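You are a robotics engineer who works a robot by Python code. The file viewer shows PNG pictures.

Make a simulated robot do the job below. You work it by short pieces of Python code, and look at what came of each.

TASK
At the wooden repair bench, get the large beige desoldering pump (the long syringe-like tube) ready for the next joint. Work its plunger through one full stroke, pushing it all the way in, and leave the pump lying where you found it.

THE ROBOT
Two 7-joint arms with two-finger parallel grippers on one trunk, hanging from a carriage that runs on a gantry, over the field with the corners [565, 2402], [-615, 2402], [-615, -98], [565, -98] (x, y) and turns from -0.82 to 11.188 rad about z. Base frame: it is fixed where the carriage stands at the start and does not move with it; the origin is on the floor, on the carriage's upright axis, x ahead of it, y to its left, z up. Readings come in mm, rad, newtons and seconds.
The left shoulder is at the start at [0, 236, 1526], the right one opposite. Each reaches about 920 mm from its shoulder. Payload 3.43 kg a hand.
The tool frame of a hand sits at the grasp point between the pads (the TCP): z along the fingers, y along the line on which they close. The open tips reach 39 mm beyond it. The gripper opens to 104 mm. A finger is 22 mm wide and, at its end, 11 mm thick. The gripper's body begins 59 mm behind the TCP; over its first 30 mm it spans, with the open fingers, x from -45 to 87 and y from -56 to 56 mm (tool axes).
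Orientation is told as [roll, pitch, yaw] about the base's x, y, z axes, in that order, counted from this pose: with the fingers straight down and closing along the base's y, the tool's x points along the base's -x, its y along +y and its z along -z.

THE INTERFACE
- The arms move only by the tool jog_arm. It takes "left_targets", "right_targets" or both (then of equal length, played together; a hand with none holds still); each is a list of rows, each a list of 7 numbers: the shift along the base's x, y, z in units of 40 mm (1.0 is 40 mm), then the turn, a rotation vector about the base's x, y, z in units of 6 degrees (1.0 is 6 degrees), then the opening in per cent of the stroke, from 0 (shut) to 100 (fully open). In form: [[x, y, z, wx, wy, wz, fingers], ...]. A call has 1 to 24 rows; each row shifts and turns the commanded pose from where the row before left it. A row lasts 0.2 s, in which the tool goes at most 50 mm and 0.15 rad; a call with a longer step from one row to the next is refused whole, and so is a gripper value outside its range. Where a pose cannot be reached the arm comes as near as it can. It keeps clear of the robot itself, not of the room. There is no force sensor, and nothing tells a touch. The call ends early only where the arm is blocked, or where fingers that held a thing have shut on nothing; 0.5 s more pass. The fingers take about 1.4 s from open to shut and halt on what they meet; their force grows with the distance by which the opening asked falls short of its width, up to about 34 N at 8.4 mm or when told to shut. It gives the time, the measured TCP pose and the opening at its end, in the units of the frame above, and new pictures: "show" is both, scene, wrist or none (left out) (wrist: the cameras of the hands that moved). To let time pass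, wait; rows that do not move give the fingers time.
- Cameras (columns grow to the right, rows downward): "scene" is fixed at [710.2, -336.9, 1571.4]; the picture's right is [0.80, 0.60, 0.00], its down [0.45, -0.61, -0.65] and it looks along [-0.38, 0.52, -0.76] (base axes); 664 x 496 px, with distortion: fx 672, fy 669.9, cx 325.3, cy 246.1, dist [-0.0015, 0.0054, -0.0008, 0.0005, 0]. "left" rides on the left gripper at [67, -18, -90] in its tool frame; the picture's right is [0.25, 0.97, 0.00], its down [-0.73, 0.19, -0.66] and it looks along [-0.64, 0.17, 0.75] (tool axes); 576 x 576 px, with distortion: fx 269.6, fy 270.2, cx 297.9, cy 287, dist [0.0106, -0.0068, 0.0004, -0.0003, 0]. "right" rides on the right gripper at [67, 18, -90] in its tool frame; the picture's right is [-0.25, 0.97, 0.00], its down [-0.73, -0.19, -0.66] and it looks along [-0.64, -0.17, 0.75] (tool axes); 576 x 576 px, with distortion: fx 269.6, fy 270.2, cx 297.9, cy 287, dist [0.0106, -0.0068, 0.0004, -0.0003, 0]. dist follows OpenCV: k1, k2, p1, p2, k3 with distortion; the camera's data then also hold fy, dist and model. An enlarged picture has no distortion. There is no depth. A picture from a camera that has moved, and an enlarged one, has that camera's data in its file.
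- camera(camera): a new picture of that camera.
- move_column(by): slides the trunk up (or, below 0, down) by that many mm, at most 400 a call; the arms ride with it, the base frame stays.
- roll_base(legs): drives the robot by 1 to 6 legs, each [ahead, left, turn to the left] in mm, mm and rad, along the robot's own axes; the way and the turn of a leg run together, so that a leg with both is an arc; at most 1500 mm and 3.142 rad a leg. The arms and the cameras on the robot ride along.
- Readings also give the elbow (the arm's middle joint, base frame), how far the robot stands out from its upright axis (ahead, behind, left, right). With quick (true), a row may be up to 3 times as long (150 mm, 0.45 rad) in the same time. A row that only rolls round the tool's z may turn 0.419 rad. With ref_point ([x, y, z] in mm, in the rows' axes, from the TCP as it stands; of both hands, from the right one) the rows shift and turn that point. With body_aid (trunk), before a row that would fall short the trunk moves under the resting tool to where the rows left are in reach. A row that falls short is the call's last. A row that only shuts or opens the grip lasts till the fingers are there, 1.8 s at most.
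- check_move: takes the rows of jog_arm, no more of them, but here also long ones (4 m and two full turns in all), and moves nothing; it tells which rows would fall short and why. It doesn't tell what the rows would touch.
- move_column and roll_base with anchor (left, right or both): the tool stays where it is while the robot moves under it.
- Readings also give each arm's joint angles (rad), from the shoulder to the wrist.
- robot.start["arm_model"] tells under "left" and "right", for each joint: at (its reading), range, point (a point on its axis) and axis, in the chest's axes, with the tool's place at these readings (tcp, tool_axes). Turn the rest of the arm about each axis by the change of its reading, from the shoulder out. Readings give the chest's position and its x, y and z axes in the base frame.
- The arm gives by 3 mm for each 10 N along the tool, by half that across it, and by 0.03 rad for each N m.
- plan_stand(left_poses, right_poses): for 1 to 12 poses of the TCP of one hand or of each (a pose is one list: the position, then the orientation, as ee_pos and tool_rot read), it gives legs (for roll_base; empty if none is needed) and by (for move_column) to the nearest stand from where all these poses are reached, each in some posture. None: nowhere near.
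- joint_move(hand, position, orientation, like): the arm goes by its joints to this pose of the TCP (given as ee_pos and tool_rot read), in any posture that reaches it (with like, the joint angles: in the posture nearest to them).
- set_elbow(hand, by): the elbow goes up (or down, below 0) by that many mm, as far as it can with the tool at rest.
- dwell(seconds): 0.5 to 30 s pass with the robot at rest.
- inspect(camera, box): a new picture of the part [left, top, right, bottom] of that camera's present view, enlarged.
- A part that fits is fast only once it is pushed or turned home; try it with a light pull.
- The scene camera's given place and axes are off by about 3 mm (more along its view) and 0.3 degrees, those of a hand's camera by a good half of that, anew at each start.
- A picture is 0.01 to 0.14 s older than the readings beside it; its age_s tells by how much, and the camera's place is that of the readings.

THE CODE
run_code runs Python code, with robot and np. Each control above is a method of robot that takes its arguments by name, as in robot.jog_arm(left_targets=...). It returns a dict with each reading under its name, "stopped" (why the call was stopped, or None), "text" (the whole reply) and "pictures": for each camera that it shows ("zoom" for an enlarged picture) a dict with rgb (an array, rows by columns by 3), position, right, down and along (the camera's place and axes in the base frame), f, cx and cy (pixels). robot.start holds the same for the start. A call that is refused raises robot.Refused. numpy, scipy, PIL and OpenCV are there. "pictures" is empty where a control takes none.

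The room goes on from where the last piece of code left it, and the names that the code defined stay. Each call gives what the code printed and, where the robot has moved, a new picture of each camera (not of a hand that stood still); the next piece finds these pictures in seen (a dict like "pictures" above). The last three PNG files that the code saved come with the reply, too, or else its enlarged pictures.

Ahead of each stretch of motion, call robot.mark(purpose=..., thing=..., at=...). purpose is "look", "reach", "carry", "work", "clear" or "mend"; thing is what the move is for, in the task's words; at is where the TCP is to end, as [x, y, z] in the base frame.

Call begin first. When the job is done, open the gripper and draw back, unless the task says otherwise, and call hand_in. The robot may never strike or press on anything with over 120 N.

Request:
begin()

```text
The code runs in /workdir/runs/start0.
t: 0.0
left_ee_pos: [524.8, 159.7, 1166.5]
left_tool_rot: [0.0, 0.0, 0.001]
left_finger_gap: 103.9
left_joint angles: [-0.141, 0.316, 0.283, 1.398, 2.028, 2.66, 2.169]
left_elbow: [171.9, 211.0, 1260.3]
right_ee_pos: [443.1, -173.3, 1151.0]
right_tool_rot: [0.0, 0.0, 0.002]
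right_finger_gap: 104.1
right_joint angles: [-0.138, 0.077, 0.236, 1.749, 1.847, 2.861, 1.986]
right_elbow: [96.8, -221.0, 1222.9]
trunk travel left (down, up): [-539.0, 101.0]
robot x, y, heading: [6.8, 3.9, 0.0]
stands out: [589.0, 94.0, 316.0, 316.0]
chest position: [-0.6, 0.2, 1526.2]
chest axes: [[1.0, 0.0, 0.0], [0.0, 1.0, 0.0], [0.0, 0.0, 1.0]]
at 0 s; pictures: scene, right, left
```

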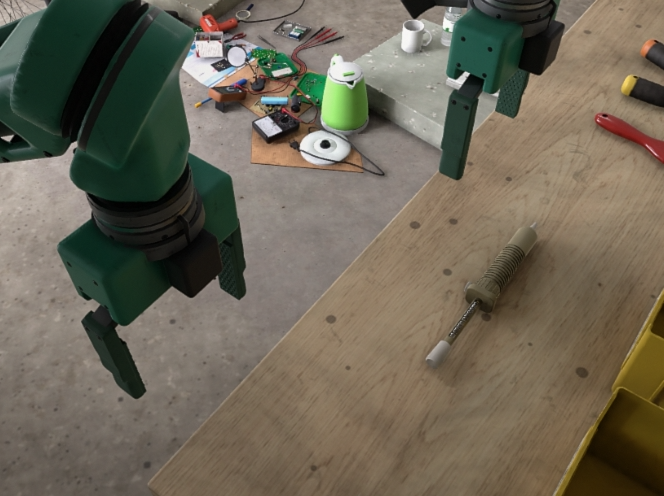

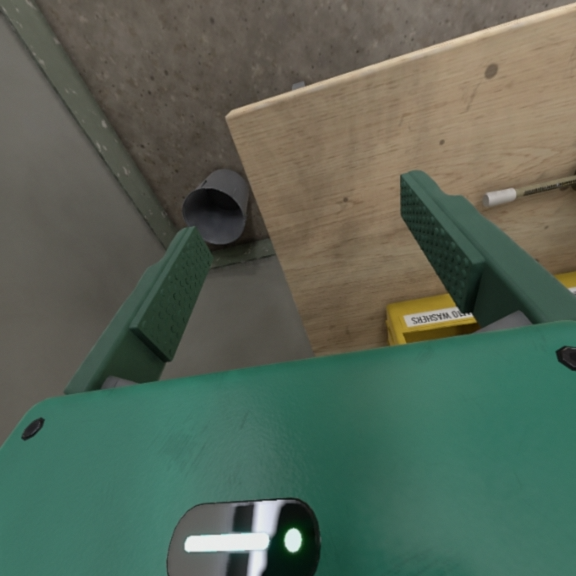

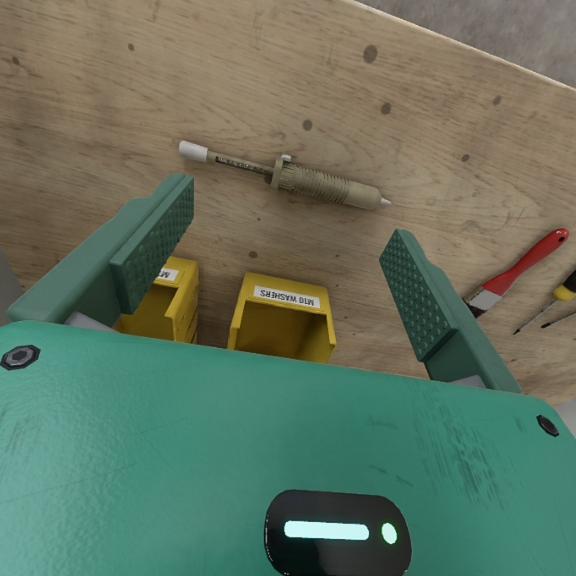

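```python
import json
print(robot.start.keys())
for k,v in robot.start['pictures'].items():
    print(k,{a:b for a,b in v.items() if a!='rgb'})
print(robot.start['arm_model'])
z1=robot.inspect(camera='scene',box=[410,210,560,380])
z2=robot.inspect(camera='left',box=[170,90,400,260])
z3=robot.inspect(camera='right',box=[456,140,576,260])
for z in (z1,z2,z3):
    print(z['text']); print({a:b for a,b in z['pictures']['zoom'].items() if a!='rgb'}, z['pictures']['zoom']['rgb'].shape)
```

```text
dict_keys(['stopped', 'text', 't', 'left_ee_pos', 'left_tool_rot', 'left_finger_gap', 'left_joint angles', 'left_elbow', 'right_ee_pos', 'right_tool_rot', 'right_finger_gap', 'right_joint angles', 'right_elbow', 'trunk travel left (down, up)', 'robot x, y, heading', 'stands out', 'chest position', 'chest axes', 'pictures', 'arm_model'])
scene {'position': array([ 710.2, -336.9, 1571.4]), 'right': array([0.8036, 0.5952, 0.    ]), 'down': array([ 0.4541, -0.6131, -0.6464]), 'along': array([-0.3848,  0.5194, -0.763 ]), 'f': 672.0, 'cx': 325.3, 'cy': 246.1, 'fy': 669.9, 'dist': array([-0.0015,  0.0054, -0.0008,  0.0005,  0.    ]), 'model': 'radial', 'age_s': 0.097}
right {'position': array([ 376. , -156.2, 1240.7]), 'right': array([2.534e-01, 9.674e-01, 5.000e-04]), 'down': array([ 0.7291, -0.1914,  0.657 ]), 'along': array([ 0.6357, -0.1661, -0.7539]), 'f': 269.6, 'cx': 297.9, 'cy': 287.0, 'fy': 270.2, 'dist': array([ 0.0106, -0.0068,  0.0004, -0.0003,  0.    ]), 'model': 'radial', 'age_s': 0.051}
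left {'position': array([ 456.2,  142.3, 1257.5]), 'right': array([-2.525e-01,  9.676e-01,  6.000e-04]), 'down': array([0.7298, 0.1901, 0.6568]), 'along': array([ 0.6354,  0.1663, -0.7541]), 'f': 269.6, 'cx': 297.9, 'cy': 287.0, 'fy': 270.2, 'dist': array([ 0.0106, -0.0068,  0.0004, -0.0003,  0.    ]), 'model': 'radial', 'age_s': 0.043}
{'left': {'at': [-0.1419, 0.31608, 0.28362, 1.39783, 2.02807, 2.65918, 2.16979], 'range': [[-1.8675, 1.8675], [-1.15192, 2.16421], [-0.45379, 1.65806], [0.03491, 2.56563], [-2.86234, 2.86234], [-2.86234, 2.86234], [-3.00197, 3.00197]], 'point': [[0.0, 235.9, 102.8], [0.0, 235.9, 0.0], [49.8, 228.8, -153.7], [170.8, 211.5, -266.0], [294.7, 193.8, -250.2], [525.5, 160.8, -144.2], [525.5, 160.8, -214.2]], 'axis': [[0.0, 0.0, 1.0], [-0.1415, -0.9899, 0.0], [-0.1415, -0.9899, 0.0], [-0.1415, -0.9899, 0.0], [-0.9012, 0.1288, -0.4139], [-0.715, 0.4884, 0.5002], [0.0002, 0.0001, 1.0]], 'slides': [False, False, False, False, False, False, False], 'tcp': [525.5, 160.8, -358.7], 'tool_axes': [[-1.0, 0.0001, 0.0002], [0.0001, 1.0, -0.0001], [-0.0002, -0.0001, -1.0]]}, 'right': {'at': [-0.13875, 0.07592, 0.23614, 1.7483, 1.84708, 2.86007, 1.98584], 'range': [[-1.8675, 1.8675], [-1.15192, 2.16421], [-0.45379, 1.65806], [0.03491, 2.56563], [-2.86234, 2.86234], [-2.86234, 2.86234], [-3.00197, 3.00197]], 'point': [[0.0, -235.9, 102.8], [0.0, -235.9, 0.0], [12.2, -234.2, -161.2], [96.7, -222.4, -303.6], [219.5, -205.3, -280.0], [443.3, -174.0, -159.6], [443.3, -174.0, -229.6]], 'axis': [[0.0, 0.0, -1.0], [0.1383, -0.9904, 0.0], [0.1383, -0.9904, 0.0], [0.1383, -0.9904, 0.0], [0.874, 0.122, 0.4703], [0.7926, 0.3491, -0.5], [0.0002, 0.0001, -1.0]], 'slides': [False, False, False, False, False, False, False], 'tcp': [443.4, -174.0, -374.1], 'tool_axes': [[-1.0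, 0.0001, -0.0002], [0.0001, 1.0, 0.0001], [0.0002, 0.0001, -1.0]]}}
2.92 times; it has an f, cx and cy of its own
{'position': array([ 710.2, -336.9, 1571.4]), 'right': array([0.8036, 0.5952, 0.    ]), 'down': array([ 0.4541, -0.6131, -0.6464]), 'along': array([-0.3848,  0.5194, -0.763 ]), 'f': 1961.2, 'cx': -134.1, 'cy': 105.6, 'age_s': 0.097} (498, 664, 3)
2.51 times; it has an f, cx and cy of its own
{'position': array([ 456.2,  142.3, 1257.5]), 'right': array([-2.525e-01,  9.676e-01,  6.000e-04]), 'down': array([0.7298, 0.1901, 0.6568]), 'along': array([ 0.6354,  0.1663, -0.7541]), 'f': 676.5, 'cx': 320.0, 'cy': 567.7, 'age_s': 0.043} (576, 576, 3)
4.78 times; it has an f, cx and cy of its own
{'position': array([ 376. , -156.2, 1240.7]), 'right': array([2.534e-01, 9.674e-01, 5.000e-04]), 'down': array([ 0.7291, -0.1914,  0.657 ]), 'along': array([ 0.6357, -0.1661, -0.7539]), 'f': 1289.6, 'cx': -754.1, 'cy': 703.2, 'age_s': 0.051} (576, 576, 3)
at 0 s; pictures: 002_zoom.png, 003_zoom.png, 004_zoom.png
```

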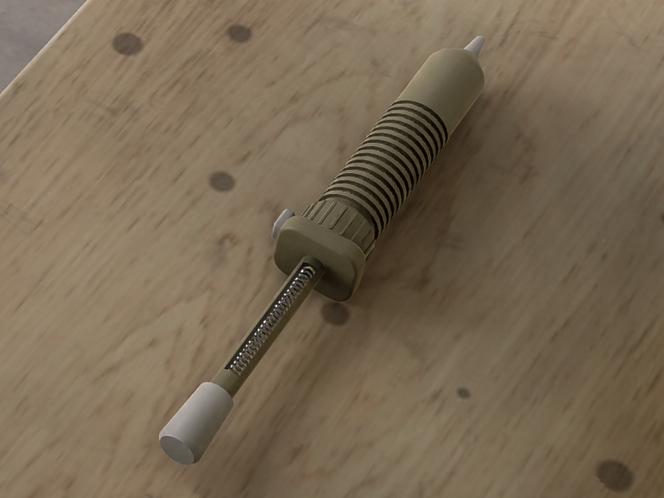

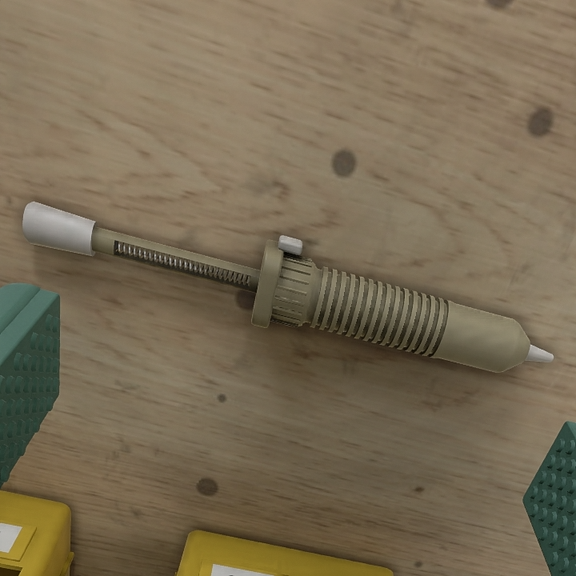

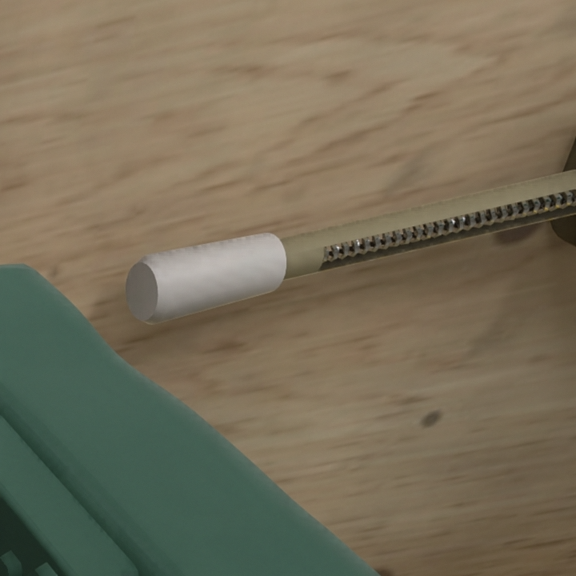

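```python
from PIL import Image, ImageDraw
Z1=z1['pictures']['zoom'];Z2=z2['pictures']['zoom'];Z3=z3['pictures']['zoom']
import cv2
def ray(c,u,v):
    if 'dist' in c and c.get('dist') is not None:
        K=np.array([[c['f'],0,c['cx']],[0,c.get('fy',c['f']),c['cy']],[0,0,1]])
        x,y=cv2.undistortPoints(np.array([[[u,v]]],float),K,np.array(c['dist']))[0,0]
    else:
        x=(u-c['cx'])/c['f'];y=(v-c['cy'])/c['f']
    d=x*c['right']+y*c['down']+c['along']
    return np.array(c['position']),d/np.linalg.norm(d)
def tri(*obs):
    A=np.zeros((3,3));b=np.zeros(3);R=[ray(*o) for o in obs]
    for p,d in R:
        M=np.eye(3)-np.outer(d,d);A+=M;b+=M@p
    X=np.linalg.solve(A,b)
    return X.round(1),[round(float(np.linalg.norm(np.cross(X-p,d))),1) for p,d in R]
def onz(c,u,v,z):
    p,d=ray(c,u,v);return (p+d*(z-p[2])/d[2]).round(1)
def proj(c,X):
    X=np.atleast_2d(X)-c['position']
    x=X@c['right']/(X@c['along']);y=X@c['down']/(X@c['along'])
    if 'dist' in c and c.get('dist') is not None:
        k1,k2,p1,p2,k3=c['dist'];r2=x*x+y*y;s=1+k1*r2+k2*r2**2+k3*r2**3
        x,y=x*s+2*p1*x*y+p2*(r2+2*x*x),y*s+p1*(r2+2*y*y)+2*p2*x*y
    return np.stack([x*c['f']+c['cx'],y*c.get('fy',c['f'])+c['cy']],1)
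print('tip',tri((Z1,481,38),(Z2,552,358)))
print('cap end',tri((Z1,176,449),(Z3,141,291)), tri((Z1,176,449),(Z3,141,291),(Z2,26,221)))
print('knot1',tri((Z1,221,181),(Z2,344,162)))
print('knot2',tri((Z1,238,33),(Z2,541,122)))
print('knot3',tri((Z1,615,474),(Z2,207,486)))
print('knot4',tri((Z1,463,393),(Z2,221.5,398),(Z3,431,418)))
print('button',tri((Z1,281,222),(Z2,291,242)))
za=robot.inspect(camera='left',box=[255,135,335,215])
zb=robot.inspect(camera='left',box=[170,110,280,200])
zc=robot.inspect(camera='scene',box=[440,250,530,330])
```

```text
tip (array([575.9, 304.3, 913. ]), [4.7, 4.7])
cap end (array([575.9,  42.1, 909.3]), [3.0, 3.0]) (array([573.5,  35.9, 917.5]), [5.9, 3.1, 3.6])
knot1 (array([518.5, 171.6, 903.5]), [4.7, 4.7])
knot2 (array([481.6, 251.8, 903.3]), [4.7, 4.7])
knot3 (array([712.8, 137.3, 901.1]), [4.7, 4.7])
knot4 (array([649.2, 137.2, 898. ]), [5.6, 3.9, 2.7])
button (array([553.7, 155.6, 918.7]), [4.8, 4.8])
at 0 s; pictures: 005_zoom.png, 006_zoom.png, 007_zoom.png
```

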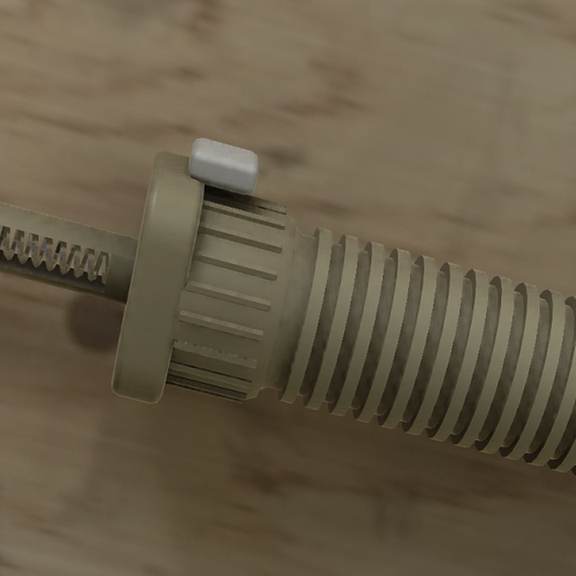

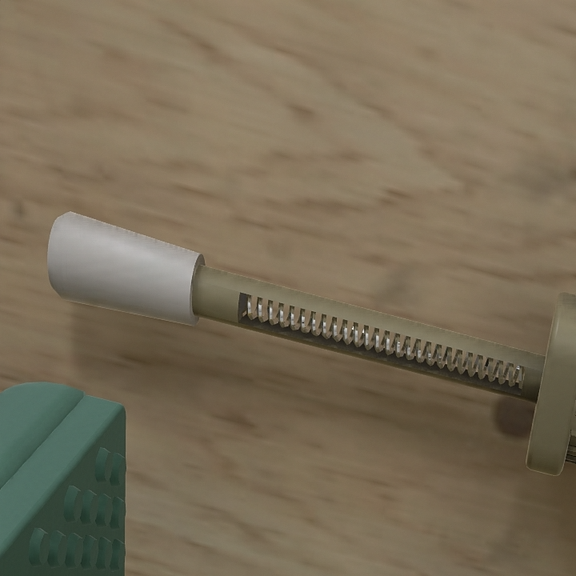

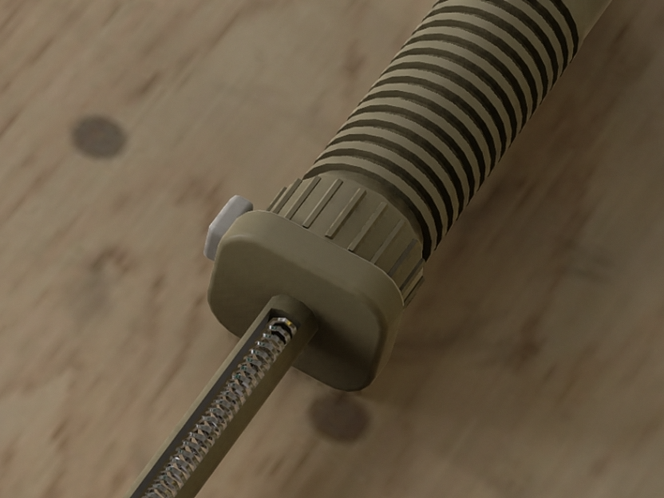

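```python
S=robot.start['pictures']
def rect(c,z,x0,x1,y0,y1,s=1.0):
    xs=np.arange(x0,x1,1/s);ys=np.arange(y0,y1,1/s)
    X,Y=np.meshgrid(xs,ys,indexing='ij')
    P=np.stack([X.ravel(),Y.ravel(),np.full(X.size,z)],1)
    uv=proj(c,P).reshape(X.shape+(2,)).astype(np.float32)
    return cv2.remap(c['rgb'],uv[...,0],uv[...,1],cv2.INTER_CUBIC)
zs=robot.inspect(camera='scene',box=[140,130,664,496])['pictures']['zoom']
zl=robot.inspect(camera='left',box=[0,0,420,300])['pictures']['zoom']
zr=robot.inspect(camera='right',box=[300,0,576,276])['pictures']['zoom']
ims=[rect(c,900,400,800,-250,450,1.3) for c in (zs,zl,zr)]
Image.fromarray(np.vstack(ims)).save('rect.png')
```

```text
at 0 s; pictures: rect.png
```

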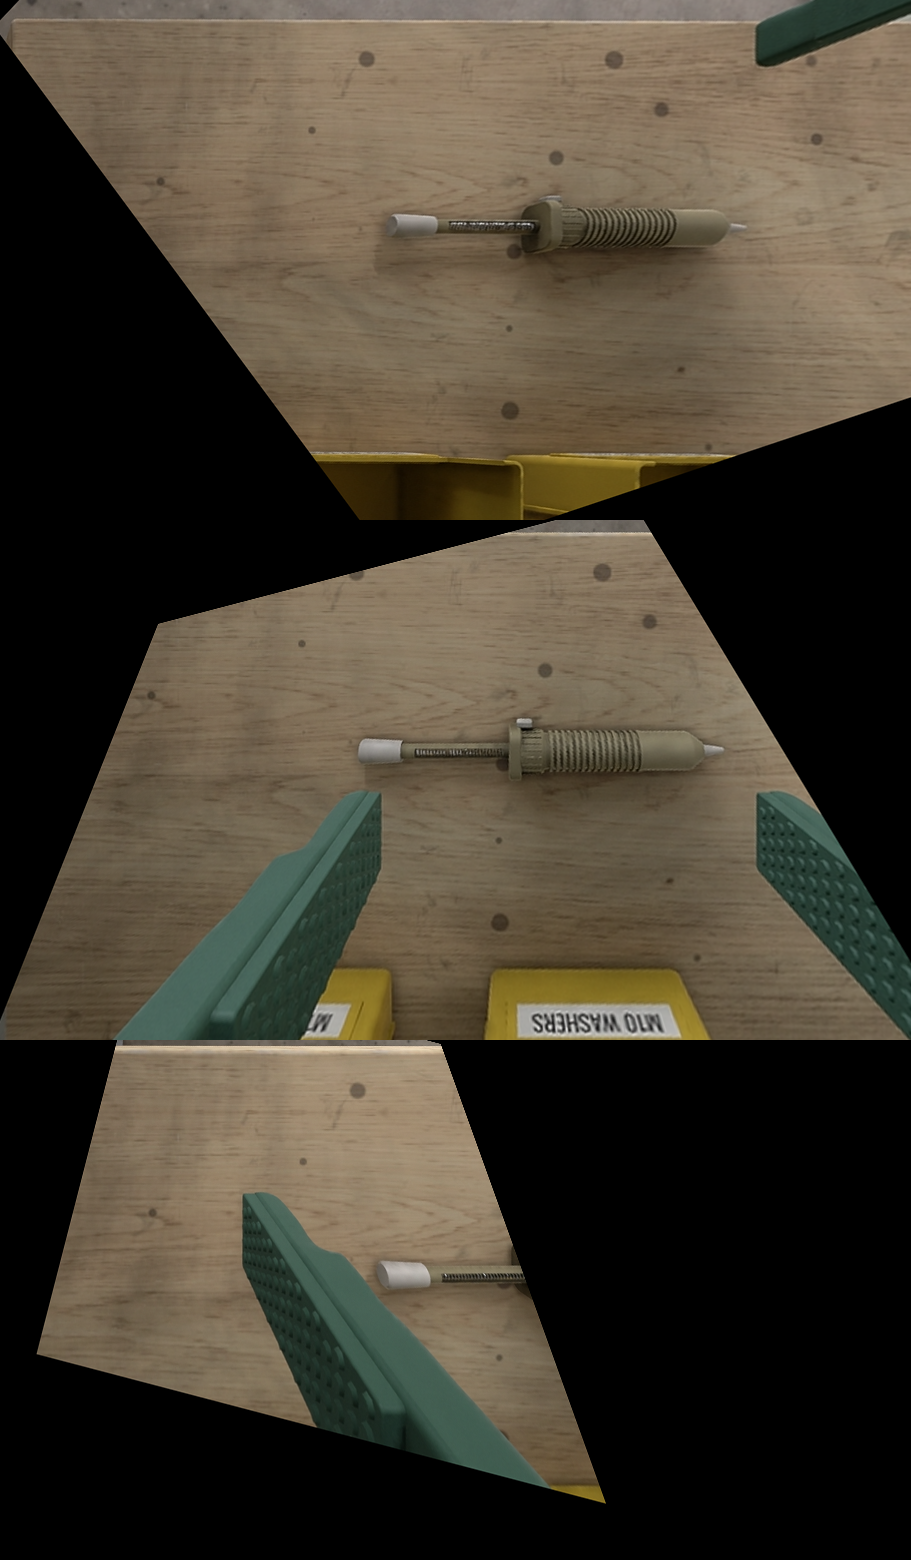

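```python
from scipy.optimize import least_squares
from scipy.spatial.transform import Rotation as Rot
sc=1.3
def hp(im):
    g=cv2.cvtColor(im,cv2.COLOR_RGB2GRAY).astype(np.float32)
    return cv2.GaussianBlur(g,(0,0),1.0)-cv2.GaussianBlur(g,(0,0),8)
def wood(im):
    r,g,b=[im[...,i].astype(int) for i in range(3)]
    m=(r>g+5)&(g>b+5)&(b>0.55*r)&(r>50)
    m[185:275,340:760]=False
    m[:30]=False
    return cv2.erode(cv2.morphologyEx(m.astype(np.uint8),cv2.MORPH_CLOSE,np.ones((3,3))),np.ones((21,21)))>0
H=[hp(i) for i in ims];M=[wood(i) for i in ims]
cams=[zs,zl,zr]
def w(r,c_):return np.array([400+r/sc,-250+c_/sc,900.])
matches=[]
for a,b in [(0,1),(0,2),(1,2)]:
    for r in range(40,480,30):
        for c_ in range(50,870,35):
            h=20
            if r-h-15<0 or not M[a][r-h:r+h+1,c_-h:c_+h+1].all(): continue
            T=H[a][r-h:r+h+1,c_-h:c_+h+1];I=H[b][r-h-15:r+h+16,c_-h-18:c_+h+19]
            R=cv2.matchTemplate(I,T,cv2.TM_CCOEFF_NORMED)
            _,mx,_,(j,i)=cv2.minMaxLoc(R)
            if mx<0.7 or i in(0,R.shape[0]-1) or j in (0,R.shape[1]-1):continue
            di=0.5*(R[i-1,j]-R[i+1,j])/(R[i-1,j]-2*mx+R[i+1,j]);dj=0.5*(R[i,j-1]-R[i,j+1])/(R[i,j-1]-2*mx+R[i,j+1])
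            r2=r+i-15+di;c2=c_+j-18+dj
            if not M[b][int(r2)-h:int(r2)+h+1,int(c2)-h:int(c2)+h+1].all():continue
            matches.append((a,b,proj(cams[a],w(r,c_))[0],proj(cams[b],w(r2,c2))[0]))
from collections import Counter
print(Counter((m[0],m[1]) for m in matches))
def adj(c,p):
    R=Rot.from_rotvec(p[3:6]).as_matrix();d=dict(c)
    d['position']=c['position']+p[:3]
    for k in('right','down','along'):d[k]=R@c[k]
    return d
def onz_(c,uv,z):
    p,d=ray(c,*uv);return p+d*(z-p[2])/d[2]
sig=np.r_[[3.5]*3,[.0052]*3,[2]*3,[.004]*3,[2]*3,[.004]*3]
def res(p):
    C=[adj(cams[i],p[6*i:6*i+6]) for i in range(3)]
    r=[(onz_(C[a],u,p[18])-onz_(C[b],v,p[18]))[:2]/0.5 for a,b,u,v in matches]
    return np.r_[np.ravel(r),p[:18]/sig]
sol=least_squares(res,np.r_[np.zeros(18),900],loss='soft_l1',x_scale=np.r_[sig,3])
P=sol.x;print(P.round(4),np.std(sol.fun[:-18])*.5)
print('sd z',np.sqrt(np.linalg.inv(sol.jac.T@sol.jac)[18,18]))
aS=lambda c:adj(c,P[0:6]);aL=lambda c:adj(c,P[6:12]);aR=lambda c:adj(c,P[12:18])
A1,A2,A3=aS(Z1),aL(Z2),aR(Z3)
print('tip',tri((A1,481,38),(A2,552,358)))
print('cap end',tri((A1,176,449),(A3,141,291)), tri((A1,176,449),(A3,141,291),(A2,30,221)))
print('button',tri((A1,283,223),(A2,291,244)))
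print('knot1',tri((A1,221,181),(A2,344,162)))
```

```text
Counter({(0, 1): 68, (0, 2): 30, (1, 2): 19})
[-3.027200e+00 -3.310700e+00 -1.560700e+00 -2.400000e-03  1.600000e-03
  4.100000e-03  4.779000e-01  6.915000e-01  2.010000e-01  0.000000e+00
  3.000000e-04 -4.000000e-04  2.857000e-01  1.321000e-01  2.678000e-01
 -1.500000e-03 -4.700000e-03  4.000000e-04  9.003734e+02] 0.0744712688900182
sd z 2.9886795393809895
tip (array([572.4, 300.6, 913.8]), [0.1, 0.1])
cap end (array([572.1,  33.9, 917.9]), [0.0, 0.0]) (array([572.2,  34.6, 916.9]), [0.3, 0.5, 0.4])
button (array([551.8, 153.9, 915.7]), [0.2, 0.2])
knot1 (array([515.5, 170. , 899.7]), [0.1, 0.1])
at 0 s; pictures: none, as the robot has not moved
```

```python
def grid(im,x0,y0,s,step=10):
    I=Image.fromarray(im);d=ImageDraw.Draw(I)
    for y in range(int(y0),int(y0+im.shape[1]/s),step):
        c_=(y-y0)*s;d.line([(c_,0),(c_,12)],fill='white');
        if y%20==0:d.text((c_+2,12),str(y),fill='white')
    for x in range(int(x0),int(x0+im.shape[0]/s),step):
        r=(x-x0)*s;d.line([(0,r),(12,r)],fill='white');d.text((14,r-4),str(x),fill='white')
    return np.array(I)
o=[grid(rect(c,916,530,615,20,320,4),530,20,4) for c in (A2,aL(za['pictures']['zoom']),aL(zb['pictures']['zoom']),A1)]
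Image.fromarray(np.vstack(o)).save('m.png')
```

```text
at 0 s; pictures: m.png
```

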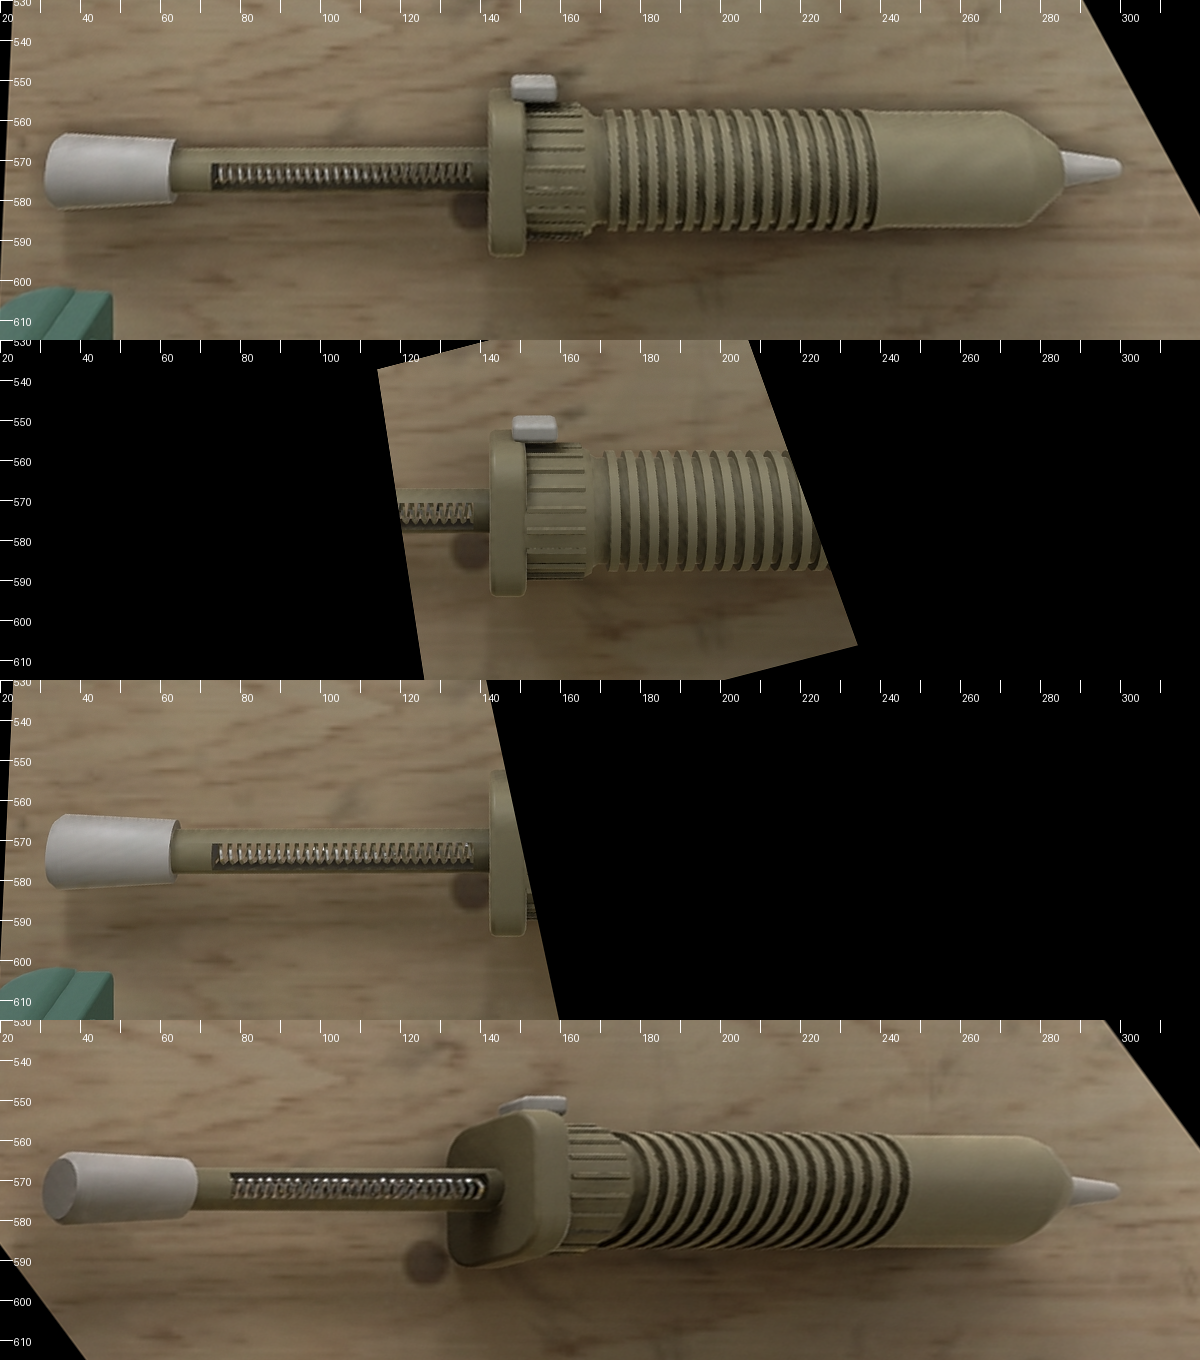

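```python
g1=robot.inspect(camera='scene',box=[420,0,590,190])
g2=robot.inspect(camera='scene',box=[30,150,290,410])
def row(d,rv=(0,0,0),g=100): return [*(np.array(d,float)/40),*(np.array(rv,float)/6),g]
L0=np.array(robot.start['left_ee_pos']);R0=np.array(robot.start['right_ee_pos'])
r=robot.check_move(left_targets=[row(np.array([572,225,1010])-L0,(0,0,-90),60),row([0,0,-67],g=60),row([0,0,0],g=27),row([0,0,0],g=27)],
 right_targets=[row(np.array([572,0,1010])-R0,(0,0,90),0),row([0,0,-67],g=0),row([0,60,0],g=0),row([0,50,0],g=0)])
print(r['text'])
```

```text
right hand would fall short: row 2, 3, 4 (row 2: the arm is stretched; short by 23.0 mm and 0.0 rad; the last pose is in reach with the trunk moved by -500.0 mm; with body_aid the robot looks for a place from which the rows are in reach)
at 0 s; pictures: scene, 011_zoom.png, 012_zoom.png
```

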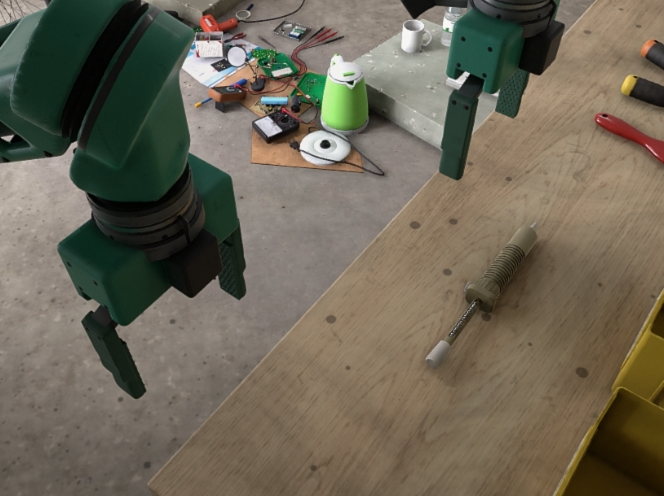

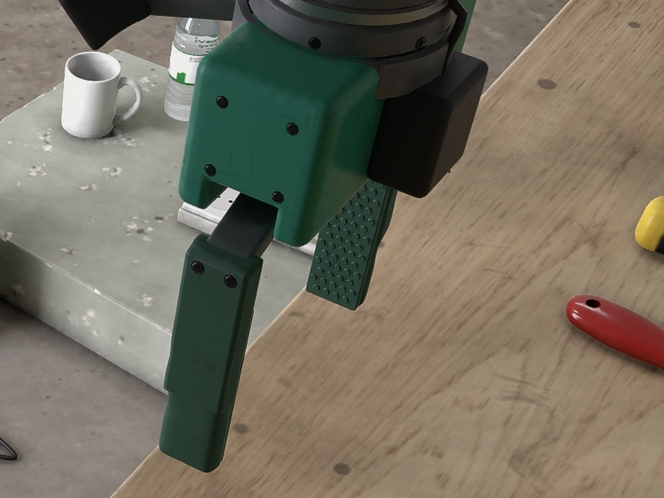

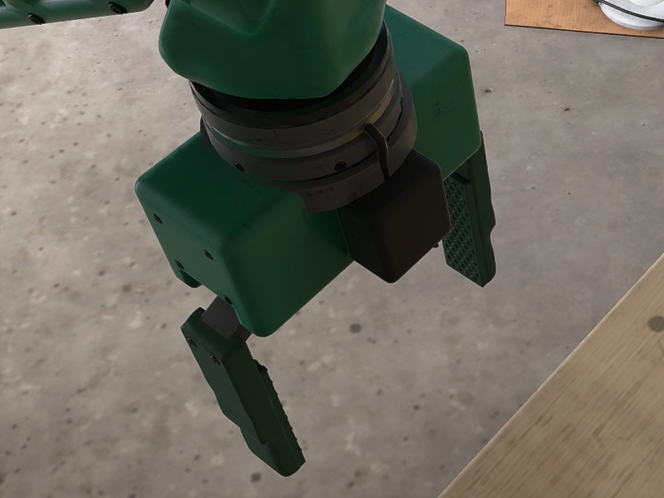

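```python
zf=robot.inspect(camera='right',box=[380,155,576,351])['pictures']['zoom']
def rectx(c,x,y0,y1,z0,z1,s):
    zs_=np.arange(z1,z0,-1/s);ys=np.arange(y0,y1,1/s)
    Zz,Y=np.meshgrid(zs_,ys,indexing='ij')
    Pp=np.stack([np.full(Y.size,x),Y.ravel(),Zz.ravel()],1)
    uv=proj(c,Pp).reshape(Y.shape+(2,)).astype(np.float32)
    return cv2.remap(c['rgb'],uv[...,0],uv[...,1],cv2.INTER_CUBIC)
im=rectx(zf,R0[0]-11,R0[1]+40,R0[1]+90,R0[2]-50,R0[2]+40,8)
Image.fromarray(grid(np.clip(im*1.6,0,255).astype(np.uint8),-40,40,8)).save('f.png')
h=np.pi/2
print(robot.plan_stand(left_poses=[[572,232,943,0,0,-h]],right_poses=[[572,0,943,0,0,0],[572,110,943,0,0,0]])['text'])
RL=Rot.from_euler('x',-15,degrees=True)*Rot.from_euler('z',-90,degrees=True)
print('left finger dir',RL.apply([0,0,-1]))
for b in ([60,110,0],[80,130,0],[100,150,0]):
    b=np.array(b)
    r=robot.check_move(left_targets=[row(np.array([572,245,1010])-b-L0,RL.as_rotvec(degrees=True),60),row([0,-13,-67],g=60),row([0,0,0],g=27),row([0,0,0],g=27)],
     right_targets=[row(np.array([572,0,1010])-b-R0,(0,0,0),0),row([0,0,-67],g=0),row([0,60,0],g=0),row([0,52,0],g=0)])
    print(b,r['text'])
```

```text
legs: [[150.0, 75.0, 0.0]]
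by: -100.0
left finger dir [ 0.         -0.25881905 -0.96592583]
[ 60 110   0] left hand would fall short: row 2, 3, 4 (row 2: joint 5 at its end (1 is at the shoulder); short by 9.0 mm and 0.0 rad; another posture of the arm reaches the last pose; with body_aid the robot looks for a place from which the rows are in reach)
right hand would fall short: row 4 (row 4: joint 7 at its end (1 is at the shoulder); short by 30.0 mm and 0.0 rad; another posture of the arm reaches the last pose; with body_aid the robot looks for a place from which the rows are in reach)
[ 80 130   0] right hand would fall short: row 4 (row 4: joint 7 at its end (1 is at the shoulder); short by 7.0 mm and 0.0 rad; another posture of the arm reaches the last pose; with body_aid the robot looks for a place from which the rows are in reach)
[100 150   0] every row is in reach
at 0 s; pictures: scene, f.png
```

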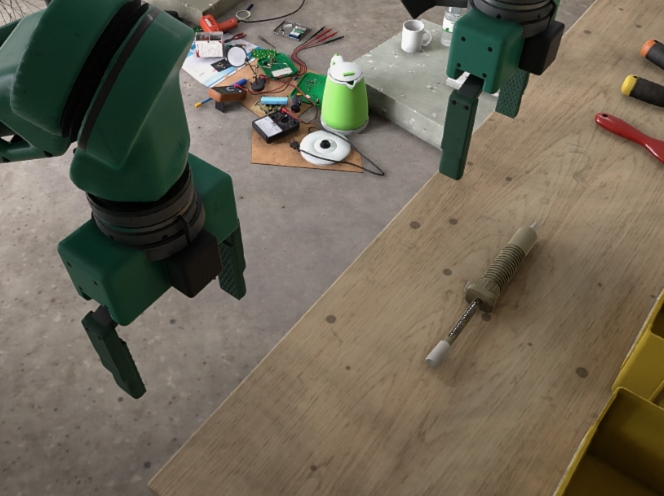

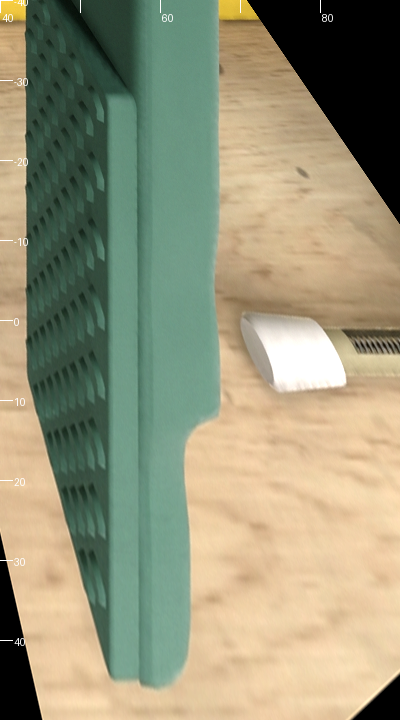

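```python
AM=robot.start['arm_model']
def fk(side,q):
    m=AM[side];R=np.eye(3);t=np.zeros(3);pts=[]
    for i in range(7):
        p=np.array(m['point'][i]);a=np.array(m['axis'][i]);a=a/np.linalg.norm(a)
        pts.append(R@p+t)
        Ri=Rot.from_rotvec(a*(q[i]-m['at'][i])).as_matrix()
        t=t+R@(p-Ri@p);R=R@Ri
    return R@np.array(m['tcp'])+t,R,pts
def ik(side,p,Rt):
    m=AM[side];lo,hi=np.array(m['range']).T;q0=np.clip(m['at'],lo+.02,hi-.02)
    def f(q):
        x,R,_=fk(side,q)
        return np.r_[x-p,300*Rot.from_matrix(R@Rt.as_matrix().T).as_rotvec(),0.5*((q-(lo+hi)/2)/((hi-lo)/2))**5]
    s=least_squares(f,q0,bounds=(lo,hi));return s.x.round(2),round(np.linalg.norm(s.fun[:6]),1),round(np.min(np.minimum(s.x-lo,hi-s.x)),2)
for b in ([100,150,0],[130,140,0],[150,150,0],[150,120,0],[100,130,-100]):
    c=np.array(b)+[0,0,1526]
    print(b,'L',ik('left',np.array([572,232,943])-c,RL),'\n   R',ik('right',np.array([572,0,943])-c,Rot.identity()),ik('right',np.array([572,112,943])-c,Rot.identity()))
for b in ([130,140,0],[150,150,0],[150,120,0]):
    b=np.array(b)
    r=robot.check_move(left_targets=[row(np.array([572,245,1010])-b-L0,RL.as_rotvec(degrees=True),60),row([0,-13,-67],g=60),row([0,0,0],g=27),row([0,0,0],g=27),row([0,0,0],g=27)],
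     right_targets=[row(np.array([572,0,1010])-b-R0,(0,0,0),0),row([0,0,-67],g=0),row([0,60,0],g=0),row([0,52,0],g=0),row([0,15,0],g=0)])
    print(b,r['text'])
```

```text
[100, 150, 0] L (array([-0.21,  0.34, -0.22,  1.38,  2.86,  1.74,  1.22]), np.float64(1.2), np.float64(0.0)) 
   R (array([-0.18,  0.23, -0.02,  1.31,  2.57,  1.83,  2.75]), np.float64(0.0), np.float64(0.25)) (array([-0.4 ,  0.36, -0.05,  1.17,  2.59,  1.78,  2.99]), np.float64(0.0), np.float64(0.01))
[130, 140, 0] L (array([-0.2 ,  0.14, -0.03,  1.41,  2.85,  1.76,  1.2 ]), np.float64(0.0), np.float64(0.01)) 
   R (array([-0.21,  0.14, -0.02,  1.42,  2.55,  1.86,  2.77]), np.float64(0.0), np.float64(0.24)) (array([-0.44,  0.36, -0.22,  1.38,  2.57,  1.83,  3.  ]), np.float64(1.5), np.float64(0.0))
[150, 150, 0] L (array([-0.23,  0.08, -0.03,  1.47,  2.85,  1.77,  1.23]), np.float64(0.0), np.float64(0.01)) 
   R (array([-0.2 ,  0.06, -0.02,  1.5 ,  2.54,  1.87,  2.75]), np.float64(0.0), np.float64(0.26)) (array([-0.44,  0.19, -0.05,  1.38,  2.56,  1.84,  3.  ]), np.float64(0.0), np.float64(0.0))
[150, 120, 0] L (array([-0.16,  0.06, -0.03,  1.49,  2.84,  1.79,  1.15]), np.float64(0.0), np.float64(0.02)) 
   R (array([-0.27,  0.09, -0.03,  1.48,  2.55,  1.87,  2.81]), np.float64(0.0), np.float64(0.19)) (array([-0.48,  0.33, -0.23,  1.42,  2.56,  1.87,  3.  ]), np.float64(11.4), np.float64(0.0))
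[100, 130, -100] L (array([-0.16,  0.2 , -0.  ,  1.56,  2.68,  2.12,  1.05]), np.float64(0.0), np.float64(0.19)) 
   R (array([-0.22,  0.21,  0.01,  1.55,  2.36,  2.21,  2.58]), np.float64(0.0), np.float64(0.43)) (array([-0.43,  0.35, -0.03,  1.42,  2.39,  2.16,  2.82]), np.float64(0.0), np.float64(0.18))
[130 140   0] right hand would fall short: row 5 (row 5: joint 7 at its end (1 is at the shoulder); short by 12.0 mm and 0.0 rad; another posture of the arm reaches the last pose; with body_aid the robot looks for a place from which the rows are in reach)
[150 150   0] every row is in reach
[150 120   0] right hand would fall short: row 4, 5 (row 4: joint 7 at its end (1 is at the shoulder); short by 19.0 mm and 0.0 rad; another posture of the arm reaches the last pose; with body_aid the robot looks for a place from which the rows are in reach)
at 0 s; pictures: scene
```

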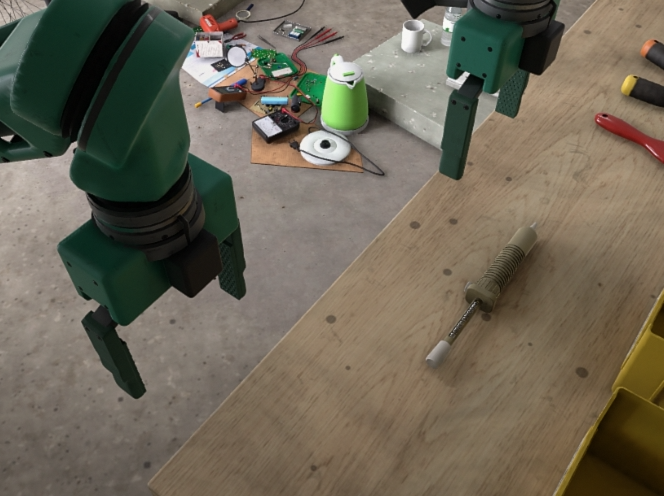

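```python
for b in ([60,130,-120],[70,130,-120],[80,140,-120],[70,130,-140]):
    c=np.array(b)+[0,0,1526]
    print(b,'L',ik('left',np.array([572,232,943])-c,RL),'\n   R',ik('right',np.array([572,0,943])-c,Rot.identity()),ik('right',np.array([572,115,943])-c,Rot.identity()))
```

```text
[60, 130, -120] L (array([-0.15,  0.33, -0.  ,  1.44,  2.66,  2.14,  1.03]), np.float64(0.0), np.float64(0.2)) 
   R (array([-0.2 ,  0.34,  0.02,  1.42,  2.35,  2.23,  2.55]), np.float64(0.0), np.float64(0.45)) (array([-0.41,  0.48, -0.03,  1.28,  2.4 ,  2.15,  2.8 ]), np.float64(0.0), np.float64(0.2))
[70, 130, -120] L (array([-0.15,  0.3 ,  0.  ,  1.48,  2.66,  2.15,  1.03]), np.float64(0.0), np.float64(0.21)) 
   R (array([-0.21,  0.31,  0.02,  1.46,  2.34,  2.25,  2.54]), np.float64(0.0), np.float64(0.46)) (array([-0.41,  0.45, -0.03,  1.32,  2.38,  2.17,  2.8 ]), np.float64(0.0), np.float64(0.21))
[80, 140, -120] L (array([-0.18,  0.27,  0.  ,  1.51,  2.65,  2.16,  1.05]), np.float64(0.0), np.float64(0.21)) 
   R (array([-0.19,  0.27,  0.04,  1.5 ,  2.32,  2.27,  2.51]), np.float64(0.0), np.float64(0.49)) (array([-0.41,  0.4 , -0.02,  1.38,  2.36,  2.2 ,  2.77]), np.float64(0.0), np.float64(0.23))
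[70, 130, -140] L (array([-0.15,  0.3 ,  0.02,  1.51,  2.61,  2.23,  0.99]), np.float64(0.0), np.float64(0.25)) 
   R (array([-0.21,  0.3 ,  0.07,  1.48,  2.28,  2.33,  2.49]), np.float64(0.0), np.float64(0.51)) (array([-0.41,  0.45, -0.02,  1.36,  2.33,  2.25,  2.75]), np.float64(0.0), np.float64(0.26))
at 0 s; pictures: none, as the robot has not moved
```

```python
robot.mark(purpose='reach',thing='desoldering pump',at=[595,290,1046])
r=robot.roll_base(legs=[[70,130,0]]);print(r['text'])
if not r['stopped']:
    r=robot.move_column(by=-120);print(r['text'])
```

```text
t: 1.6
left_ee_pos: [594.3, 290.2, 1166.6]
left_tool_rot: [0.0, 0.0, 0.003]
left_finger_gap: 103.9
left_joint angles: [-0.141, 0.316, 0.284, 1.398, 2.028, 2.66, 2.169]
left_elbow: [240.2, 341.4, 1260.3]
right_ee_pos: [513.4, -45.5, 1151.3]
right_tool_rot: [0.0, 0.0, 0.003]
right_finger_gap: 104.1
right_joint angles: [-0.138, 0.075, 0.236, 1.749, 1.847, 2.861, 1.986]
right_elbow: [166.7, -94.7, 1223.5]
trunk travel left (down, up): [-539.0, 101.0]
robot x, y, heading: [69.4, 129.4, 0.004]
stands out: [589.0, 94.0, 316.0, 316.0]
chest position: [70.0, 129.5, 1525.0]
chest axes: [[1.0, 0.0015, 0.0], [-0.0015, 1.0, 0.0001], [0.0, -0.0001, 1.0]]
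t: 3.6
left_ee_pos: [595.7, 291.4, 1048.0]
left_tool_rot: [0.0, 0.0, 0.003]
left_finger_gap: 103.9
left_joint angles: [-0.141, 0.319, 0.272, 1.407, 2.026, 2.662, 2.168]
left_elbow: [235.5, 341.4, 1141.5]
right_ee_pos: [513.6, -43.9, 1031.1]
right_tool_rot: [0.0, 0.0, 0.003]
right_finger_gap: 104.1
right_joint angles: [-0.138, 0.086, 0.215, 1.761, 1.841, 2.866, 1.981]
right_elbow: [165.8, -94.8, 1103.2]
trunk travel left (down, up): [-419.0, 221.0]
robot x, y, heading: [69.7, 129.9, 0.004]
stands out: [588.0, 94.0, 316.0, 316.0]
chest position: [69.9, 129.2, 1406.2]
chest axes: [[1.0, 0.0015, 0.0], [-0.0015, 1.0, 0.0], [0.0, 0.0, 1.0]]
at 4 s; pictures: scene, right, left
```

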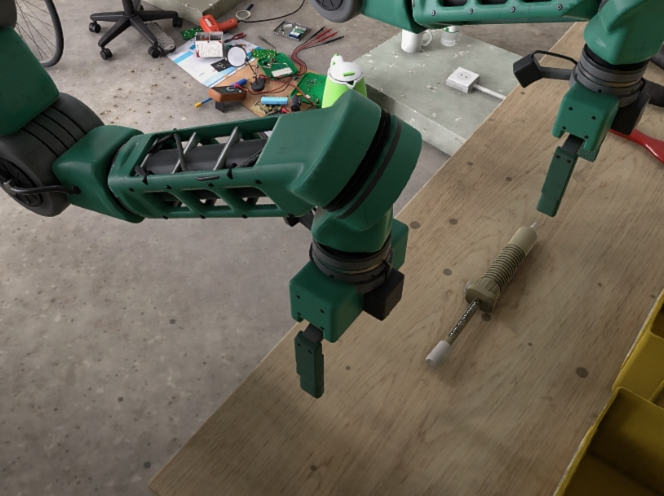

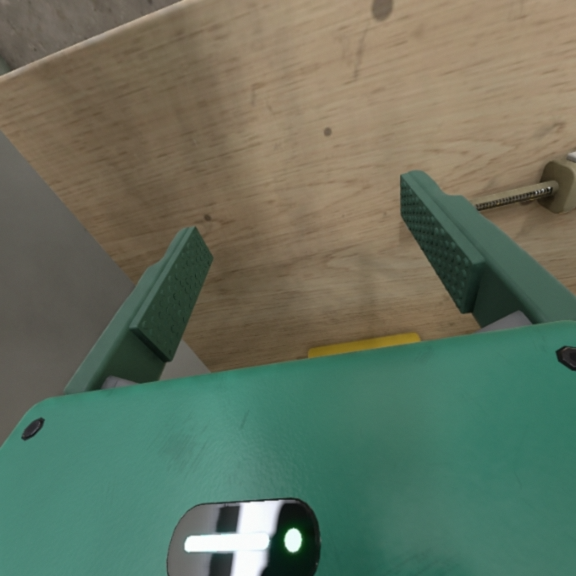

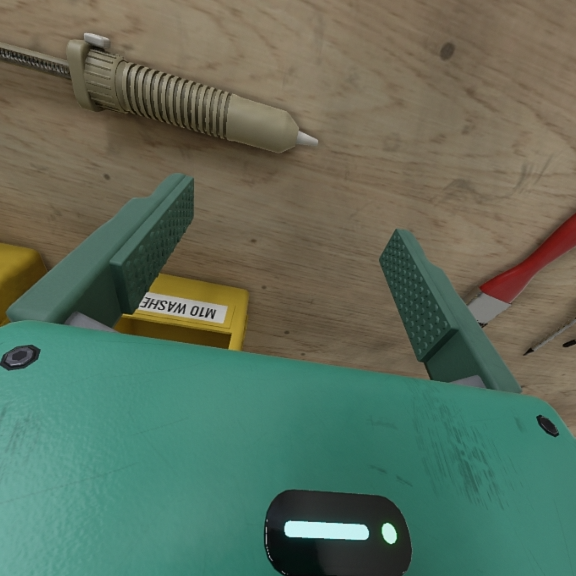

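```python
st=r
sl,sr=seen['left'],seen['right']
def match(ca,cb,box,s=2,h=24,m=14,thr=0.7):
    ia,ib=rect(ca,900,*box,s),rect(cb,900,*box,s);Ha,Hb=hp(ia),hp(ib)
    def wd(im):
        r_,g,b=[im[...,i].astype(int) for i in range(3)]
        mm=(r_>g+5)&(g>b+5)&(b>0.55*r_)&(r_>50)
        X=box[0]+np.arange(im.shape[0])[:,None]/s;Y=box[2]+np.arange(im.shape[1])[None]/s
        mm&=~((X>540)&(X<605)&(Y>15)&(Y<325))&(X>420)
        return cv2.erode(cv2.morphologyEx(mm.astype(np.uint8),cv2.MORPH_CLOSE,np.ones((3,3))),np.ones((21,21)))>0
    Mm=wd(ia)&wd(ib);out=[]
    W=lambda r_,c_:np.array([box[0]+r_/s,box[2]+c_/s,900.])
    for r_ in range(h+m,ia.shape[0]-h-m-1,30):
        for c_ in range(h+m,ia.shape[1]-h-m-1,30):
            if not Mm[r_-h:r_+h+1,c_-h:c_+h+1].all():continue
            R=cv2.matchTemplate(Hb[r_-h-m:r_+h+m+1,c_-h-m:c_+h+m+1],Ha[r_-h:r_+h+1,c_-h:c_+h+1],cv2.TM_CCOEFF_NORMED)
            _,mx,_,(j,i)=cv2.minMaxLoc(R)
            if mx<thr or i in(0,2*m) or j in(0,2*m):continue
            di=0.5*(R[i-1,j]-R[i+1,j])/(R[i-1,j]-2*mx+R[i+1,j]);dj=0.5*(R[i,j-1]-R[i,j+1])/(R[i,j-1]-2*mx+R[i,j+1])
            u=proj(ca,W(r_,c_))[0];v=proj(cb,W(r_+i-m+di,c_+j-m+dj))[0]
            X,e=tri((ca,*u),(cb,*v));out.append([(i-m+di)/s,(j-m+dj)/s,X[2],e[0]])
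    out=np.array(out);return len(out),np.median(out,0).round(2),out.std(0).round(2)
print(match(aL(zl),sl,(430,740,80,380)))
print(match(aR(zr),sr,(420,720,-200,130)))
print(match(aS(zs),sl,(430,740,80,450)))
print(match(aS(zs),sr,(420,720,-200,160)))
print('tip',tri((A2,552,358),(sl,318,142.5)))
o=[grid(rect(c,915.5,530,615,20,320,4),530,20,4) for c in (sl,sr)]
Image.fromarray(np.vstack(o)).save('m.png')
```

```text
(45, array([-9.800e-01, -2.600e-01,  9.005e+02,  4.000e-01]), array([0.2 , 0.43, 0.89, 0.09]))
(120, array([ -2.12,   1.07, 899.1 ,   1.1 ]), array([0.25, 0.1 , 0.92, 0.09]))
(114, array([-6.600e-01, -1.010e+00,  9.001e+02,  5.000e-01]), array([0.26, 0.51, 0.77, 0.12]))
(179, array([-1.980e+00,  9.000e-01,  8.977e+02,  3.000e-01]), array([0.22, 0.21, 0.53, 0.21]))
tip (array([571.4, 299.7, 916.2]), [0.3, 0.3])
at 4 s; pictures: m.png
```

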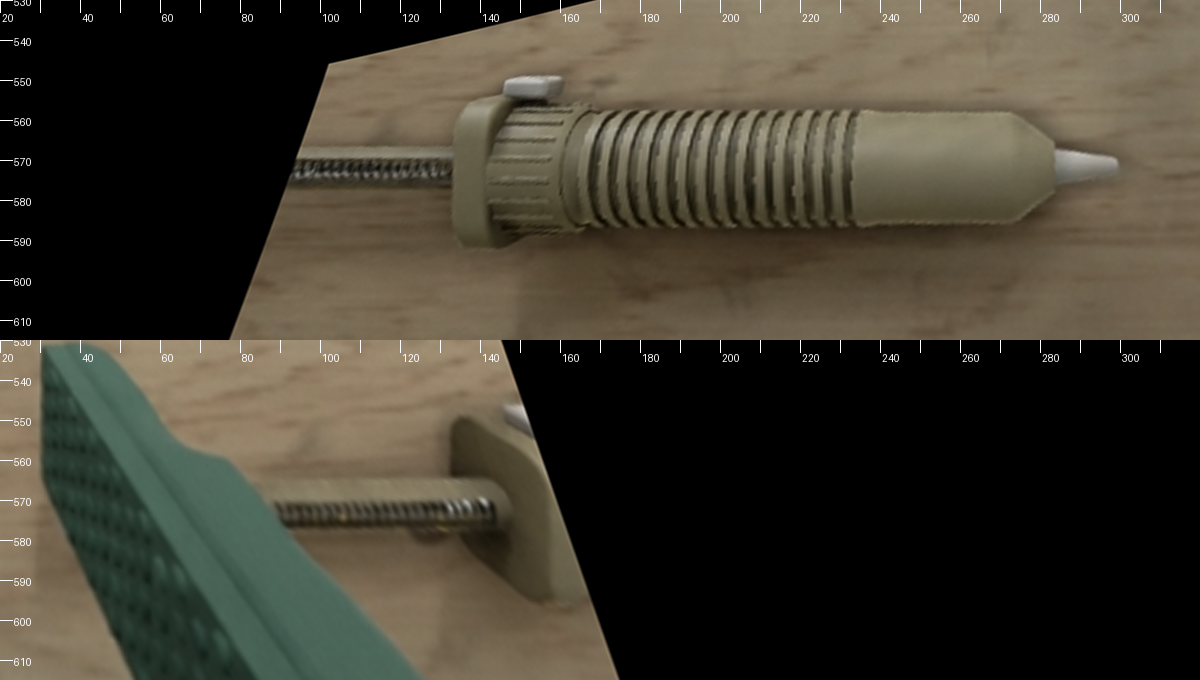

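```python
Lp=np.array(st['left_ee_pos']);Rp=np.array(st['right_ee_pos'])
zt=aS(robot.inspect(camera='scene',box=[270,310,350,410])['pictures']['zoom'])
zu=aS(robot.inspect(camera='scene',box=[515,130,595,230])['pictures']['zoom'])
o=[]
for c,p in((zt,Rp),(zu,Lp)):
    I=Image.fromarray(c['rgb']);d=ImageDraw.Draw(I)
    q=proj(c,[p+[a,-b,-39] for a,b in((-11,63),(11,63),(11,52),(-11,52),(-11,63))])
    d.line([tuple(x) for x in q],fill='red');o.append(np.array(I))
Image.fromarray(np.hstack(o)).save('t.png')
def ease(n,a=0.25):
    t=(np.arange(n)+.5)/n;v=np.minimum(1,np.minimum(t,1-t)/a);return np.r_[0,np.cumsum(v)/v.sum()]
def bez(pts,s):
    pts=[np.array(p,float) for p in pts]
    while len(pts)>1:pts=[(1-s)*a+s*b for a,b in zip(pts,pts[1:])]
    return pts[0]
LG=np.array([571.7,230,944.5]);RG=np.array([571.5,10,944])
n=18;s=ease(n);sr_=np.r_[ease(14,0.2),np.ones(n-14)]
rvL=(RL*Rot.from_euler('xyz',st['left_tool_rot']).inv()).as_rotvec(degrees=True)
rvR=(Rot.from_euler('xyz',st['right_tool_rot']).inv()).as_rotvec(degrees=True)
PL=np.array([bez([Lp,[578,255,1045],[571.7,243,1020],LG],x) for x in s])
PR=np.array([bez([Rp,[560,-10,1010],[571.5,0,965],RG],x) for x in s])
rowsL=[row(PL[i+1]-PL[i],rvL*(sr_[i+1]-sr_[i]),56) for i in range(n)]
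rowsR=[row(PR[i+1]-PR[i],rvR*(sr_[i+1]-sr_[i]),0) for i in range(n)]
print(np.c_[PL.round(),(sr_*91).round()])
print(robot.check_move(left_targets=rowsL+[row([0,0,0],g=27)]*2,right_targets=rowsR+[row([0,50,0],g=0)]*2)['text'])
```

```text
[[5.960e+02 2.910e+02 1.048e+03 0.000e+00]
 [5.950e+02 2.910e+02 1.048e+03 1.000e+00]
 [5.940e+02 2.880e+02 1.048e+03 6.000e+00]
 [5.920e+02 2.840e+02 1.047e+03 1.300e+01]
 [5.890e+02 2.780e+02 1.046e+03 2.100e+01]
 [5.860e+02 2.720e+02 1.043e+03 2.900e+01]
 [5.830e+02 2.660e+02 1.040e+03 3.700e+01]
 [5.810e+02 2.610e+02 1.035e+03 4.600e+01]
 [5.790e+02 2.560e+02 1.030e+03 5.400e+01]
 [5.770e+02 2.520e+02 1.023e+03 6.200e+01]
 [5.760e+02 2.480e+02 1.016e+03 7.000e+01]
 [5.740e+02 2.440e+02 1.007e+03 7.800e+01]
 [5.730e+02 2.410e+02 9.960e+02 8.500e+01]
 [5.730e+02 2.380e+02 9.850e+02 9.000e+01]
 [5.720e+02 2.350e+02 9.720e+02 9.100e+01]
 [5.720e+02 2.330e+02 9.600e+02 9.100e+01]
 [5.720e+02 2.310e+02 9.520e+02 9.100e+01]
 [5.720e+02 2.300e+02 9.460e+02 9.100e+01]
 [5.720e+02 2.300e+02 9.440e+02 9.100e+01]]
every row is in reach
at 4 s; pictures: scene, t.png
```

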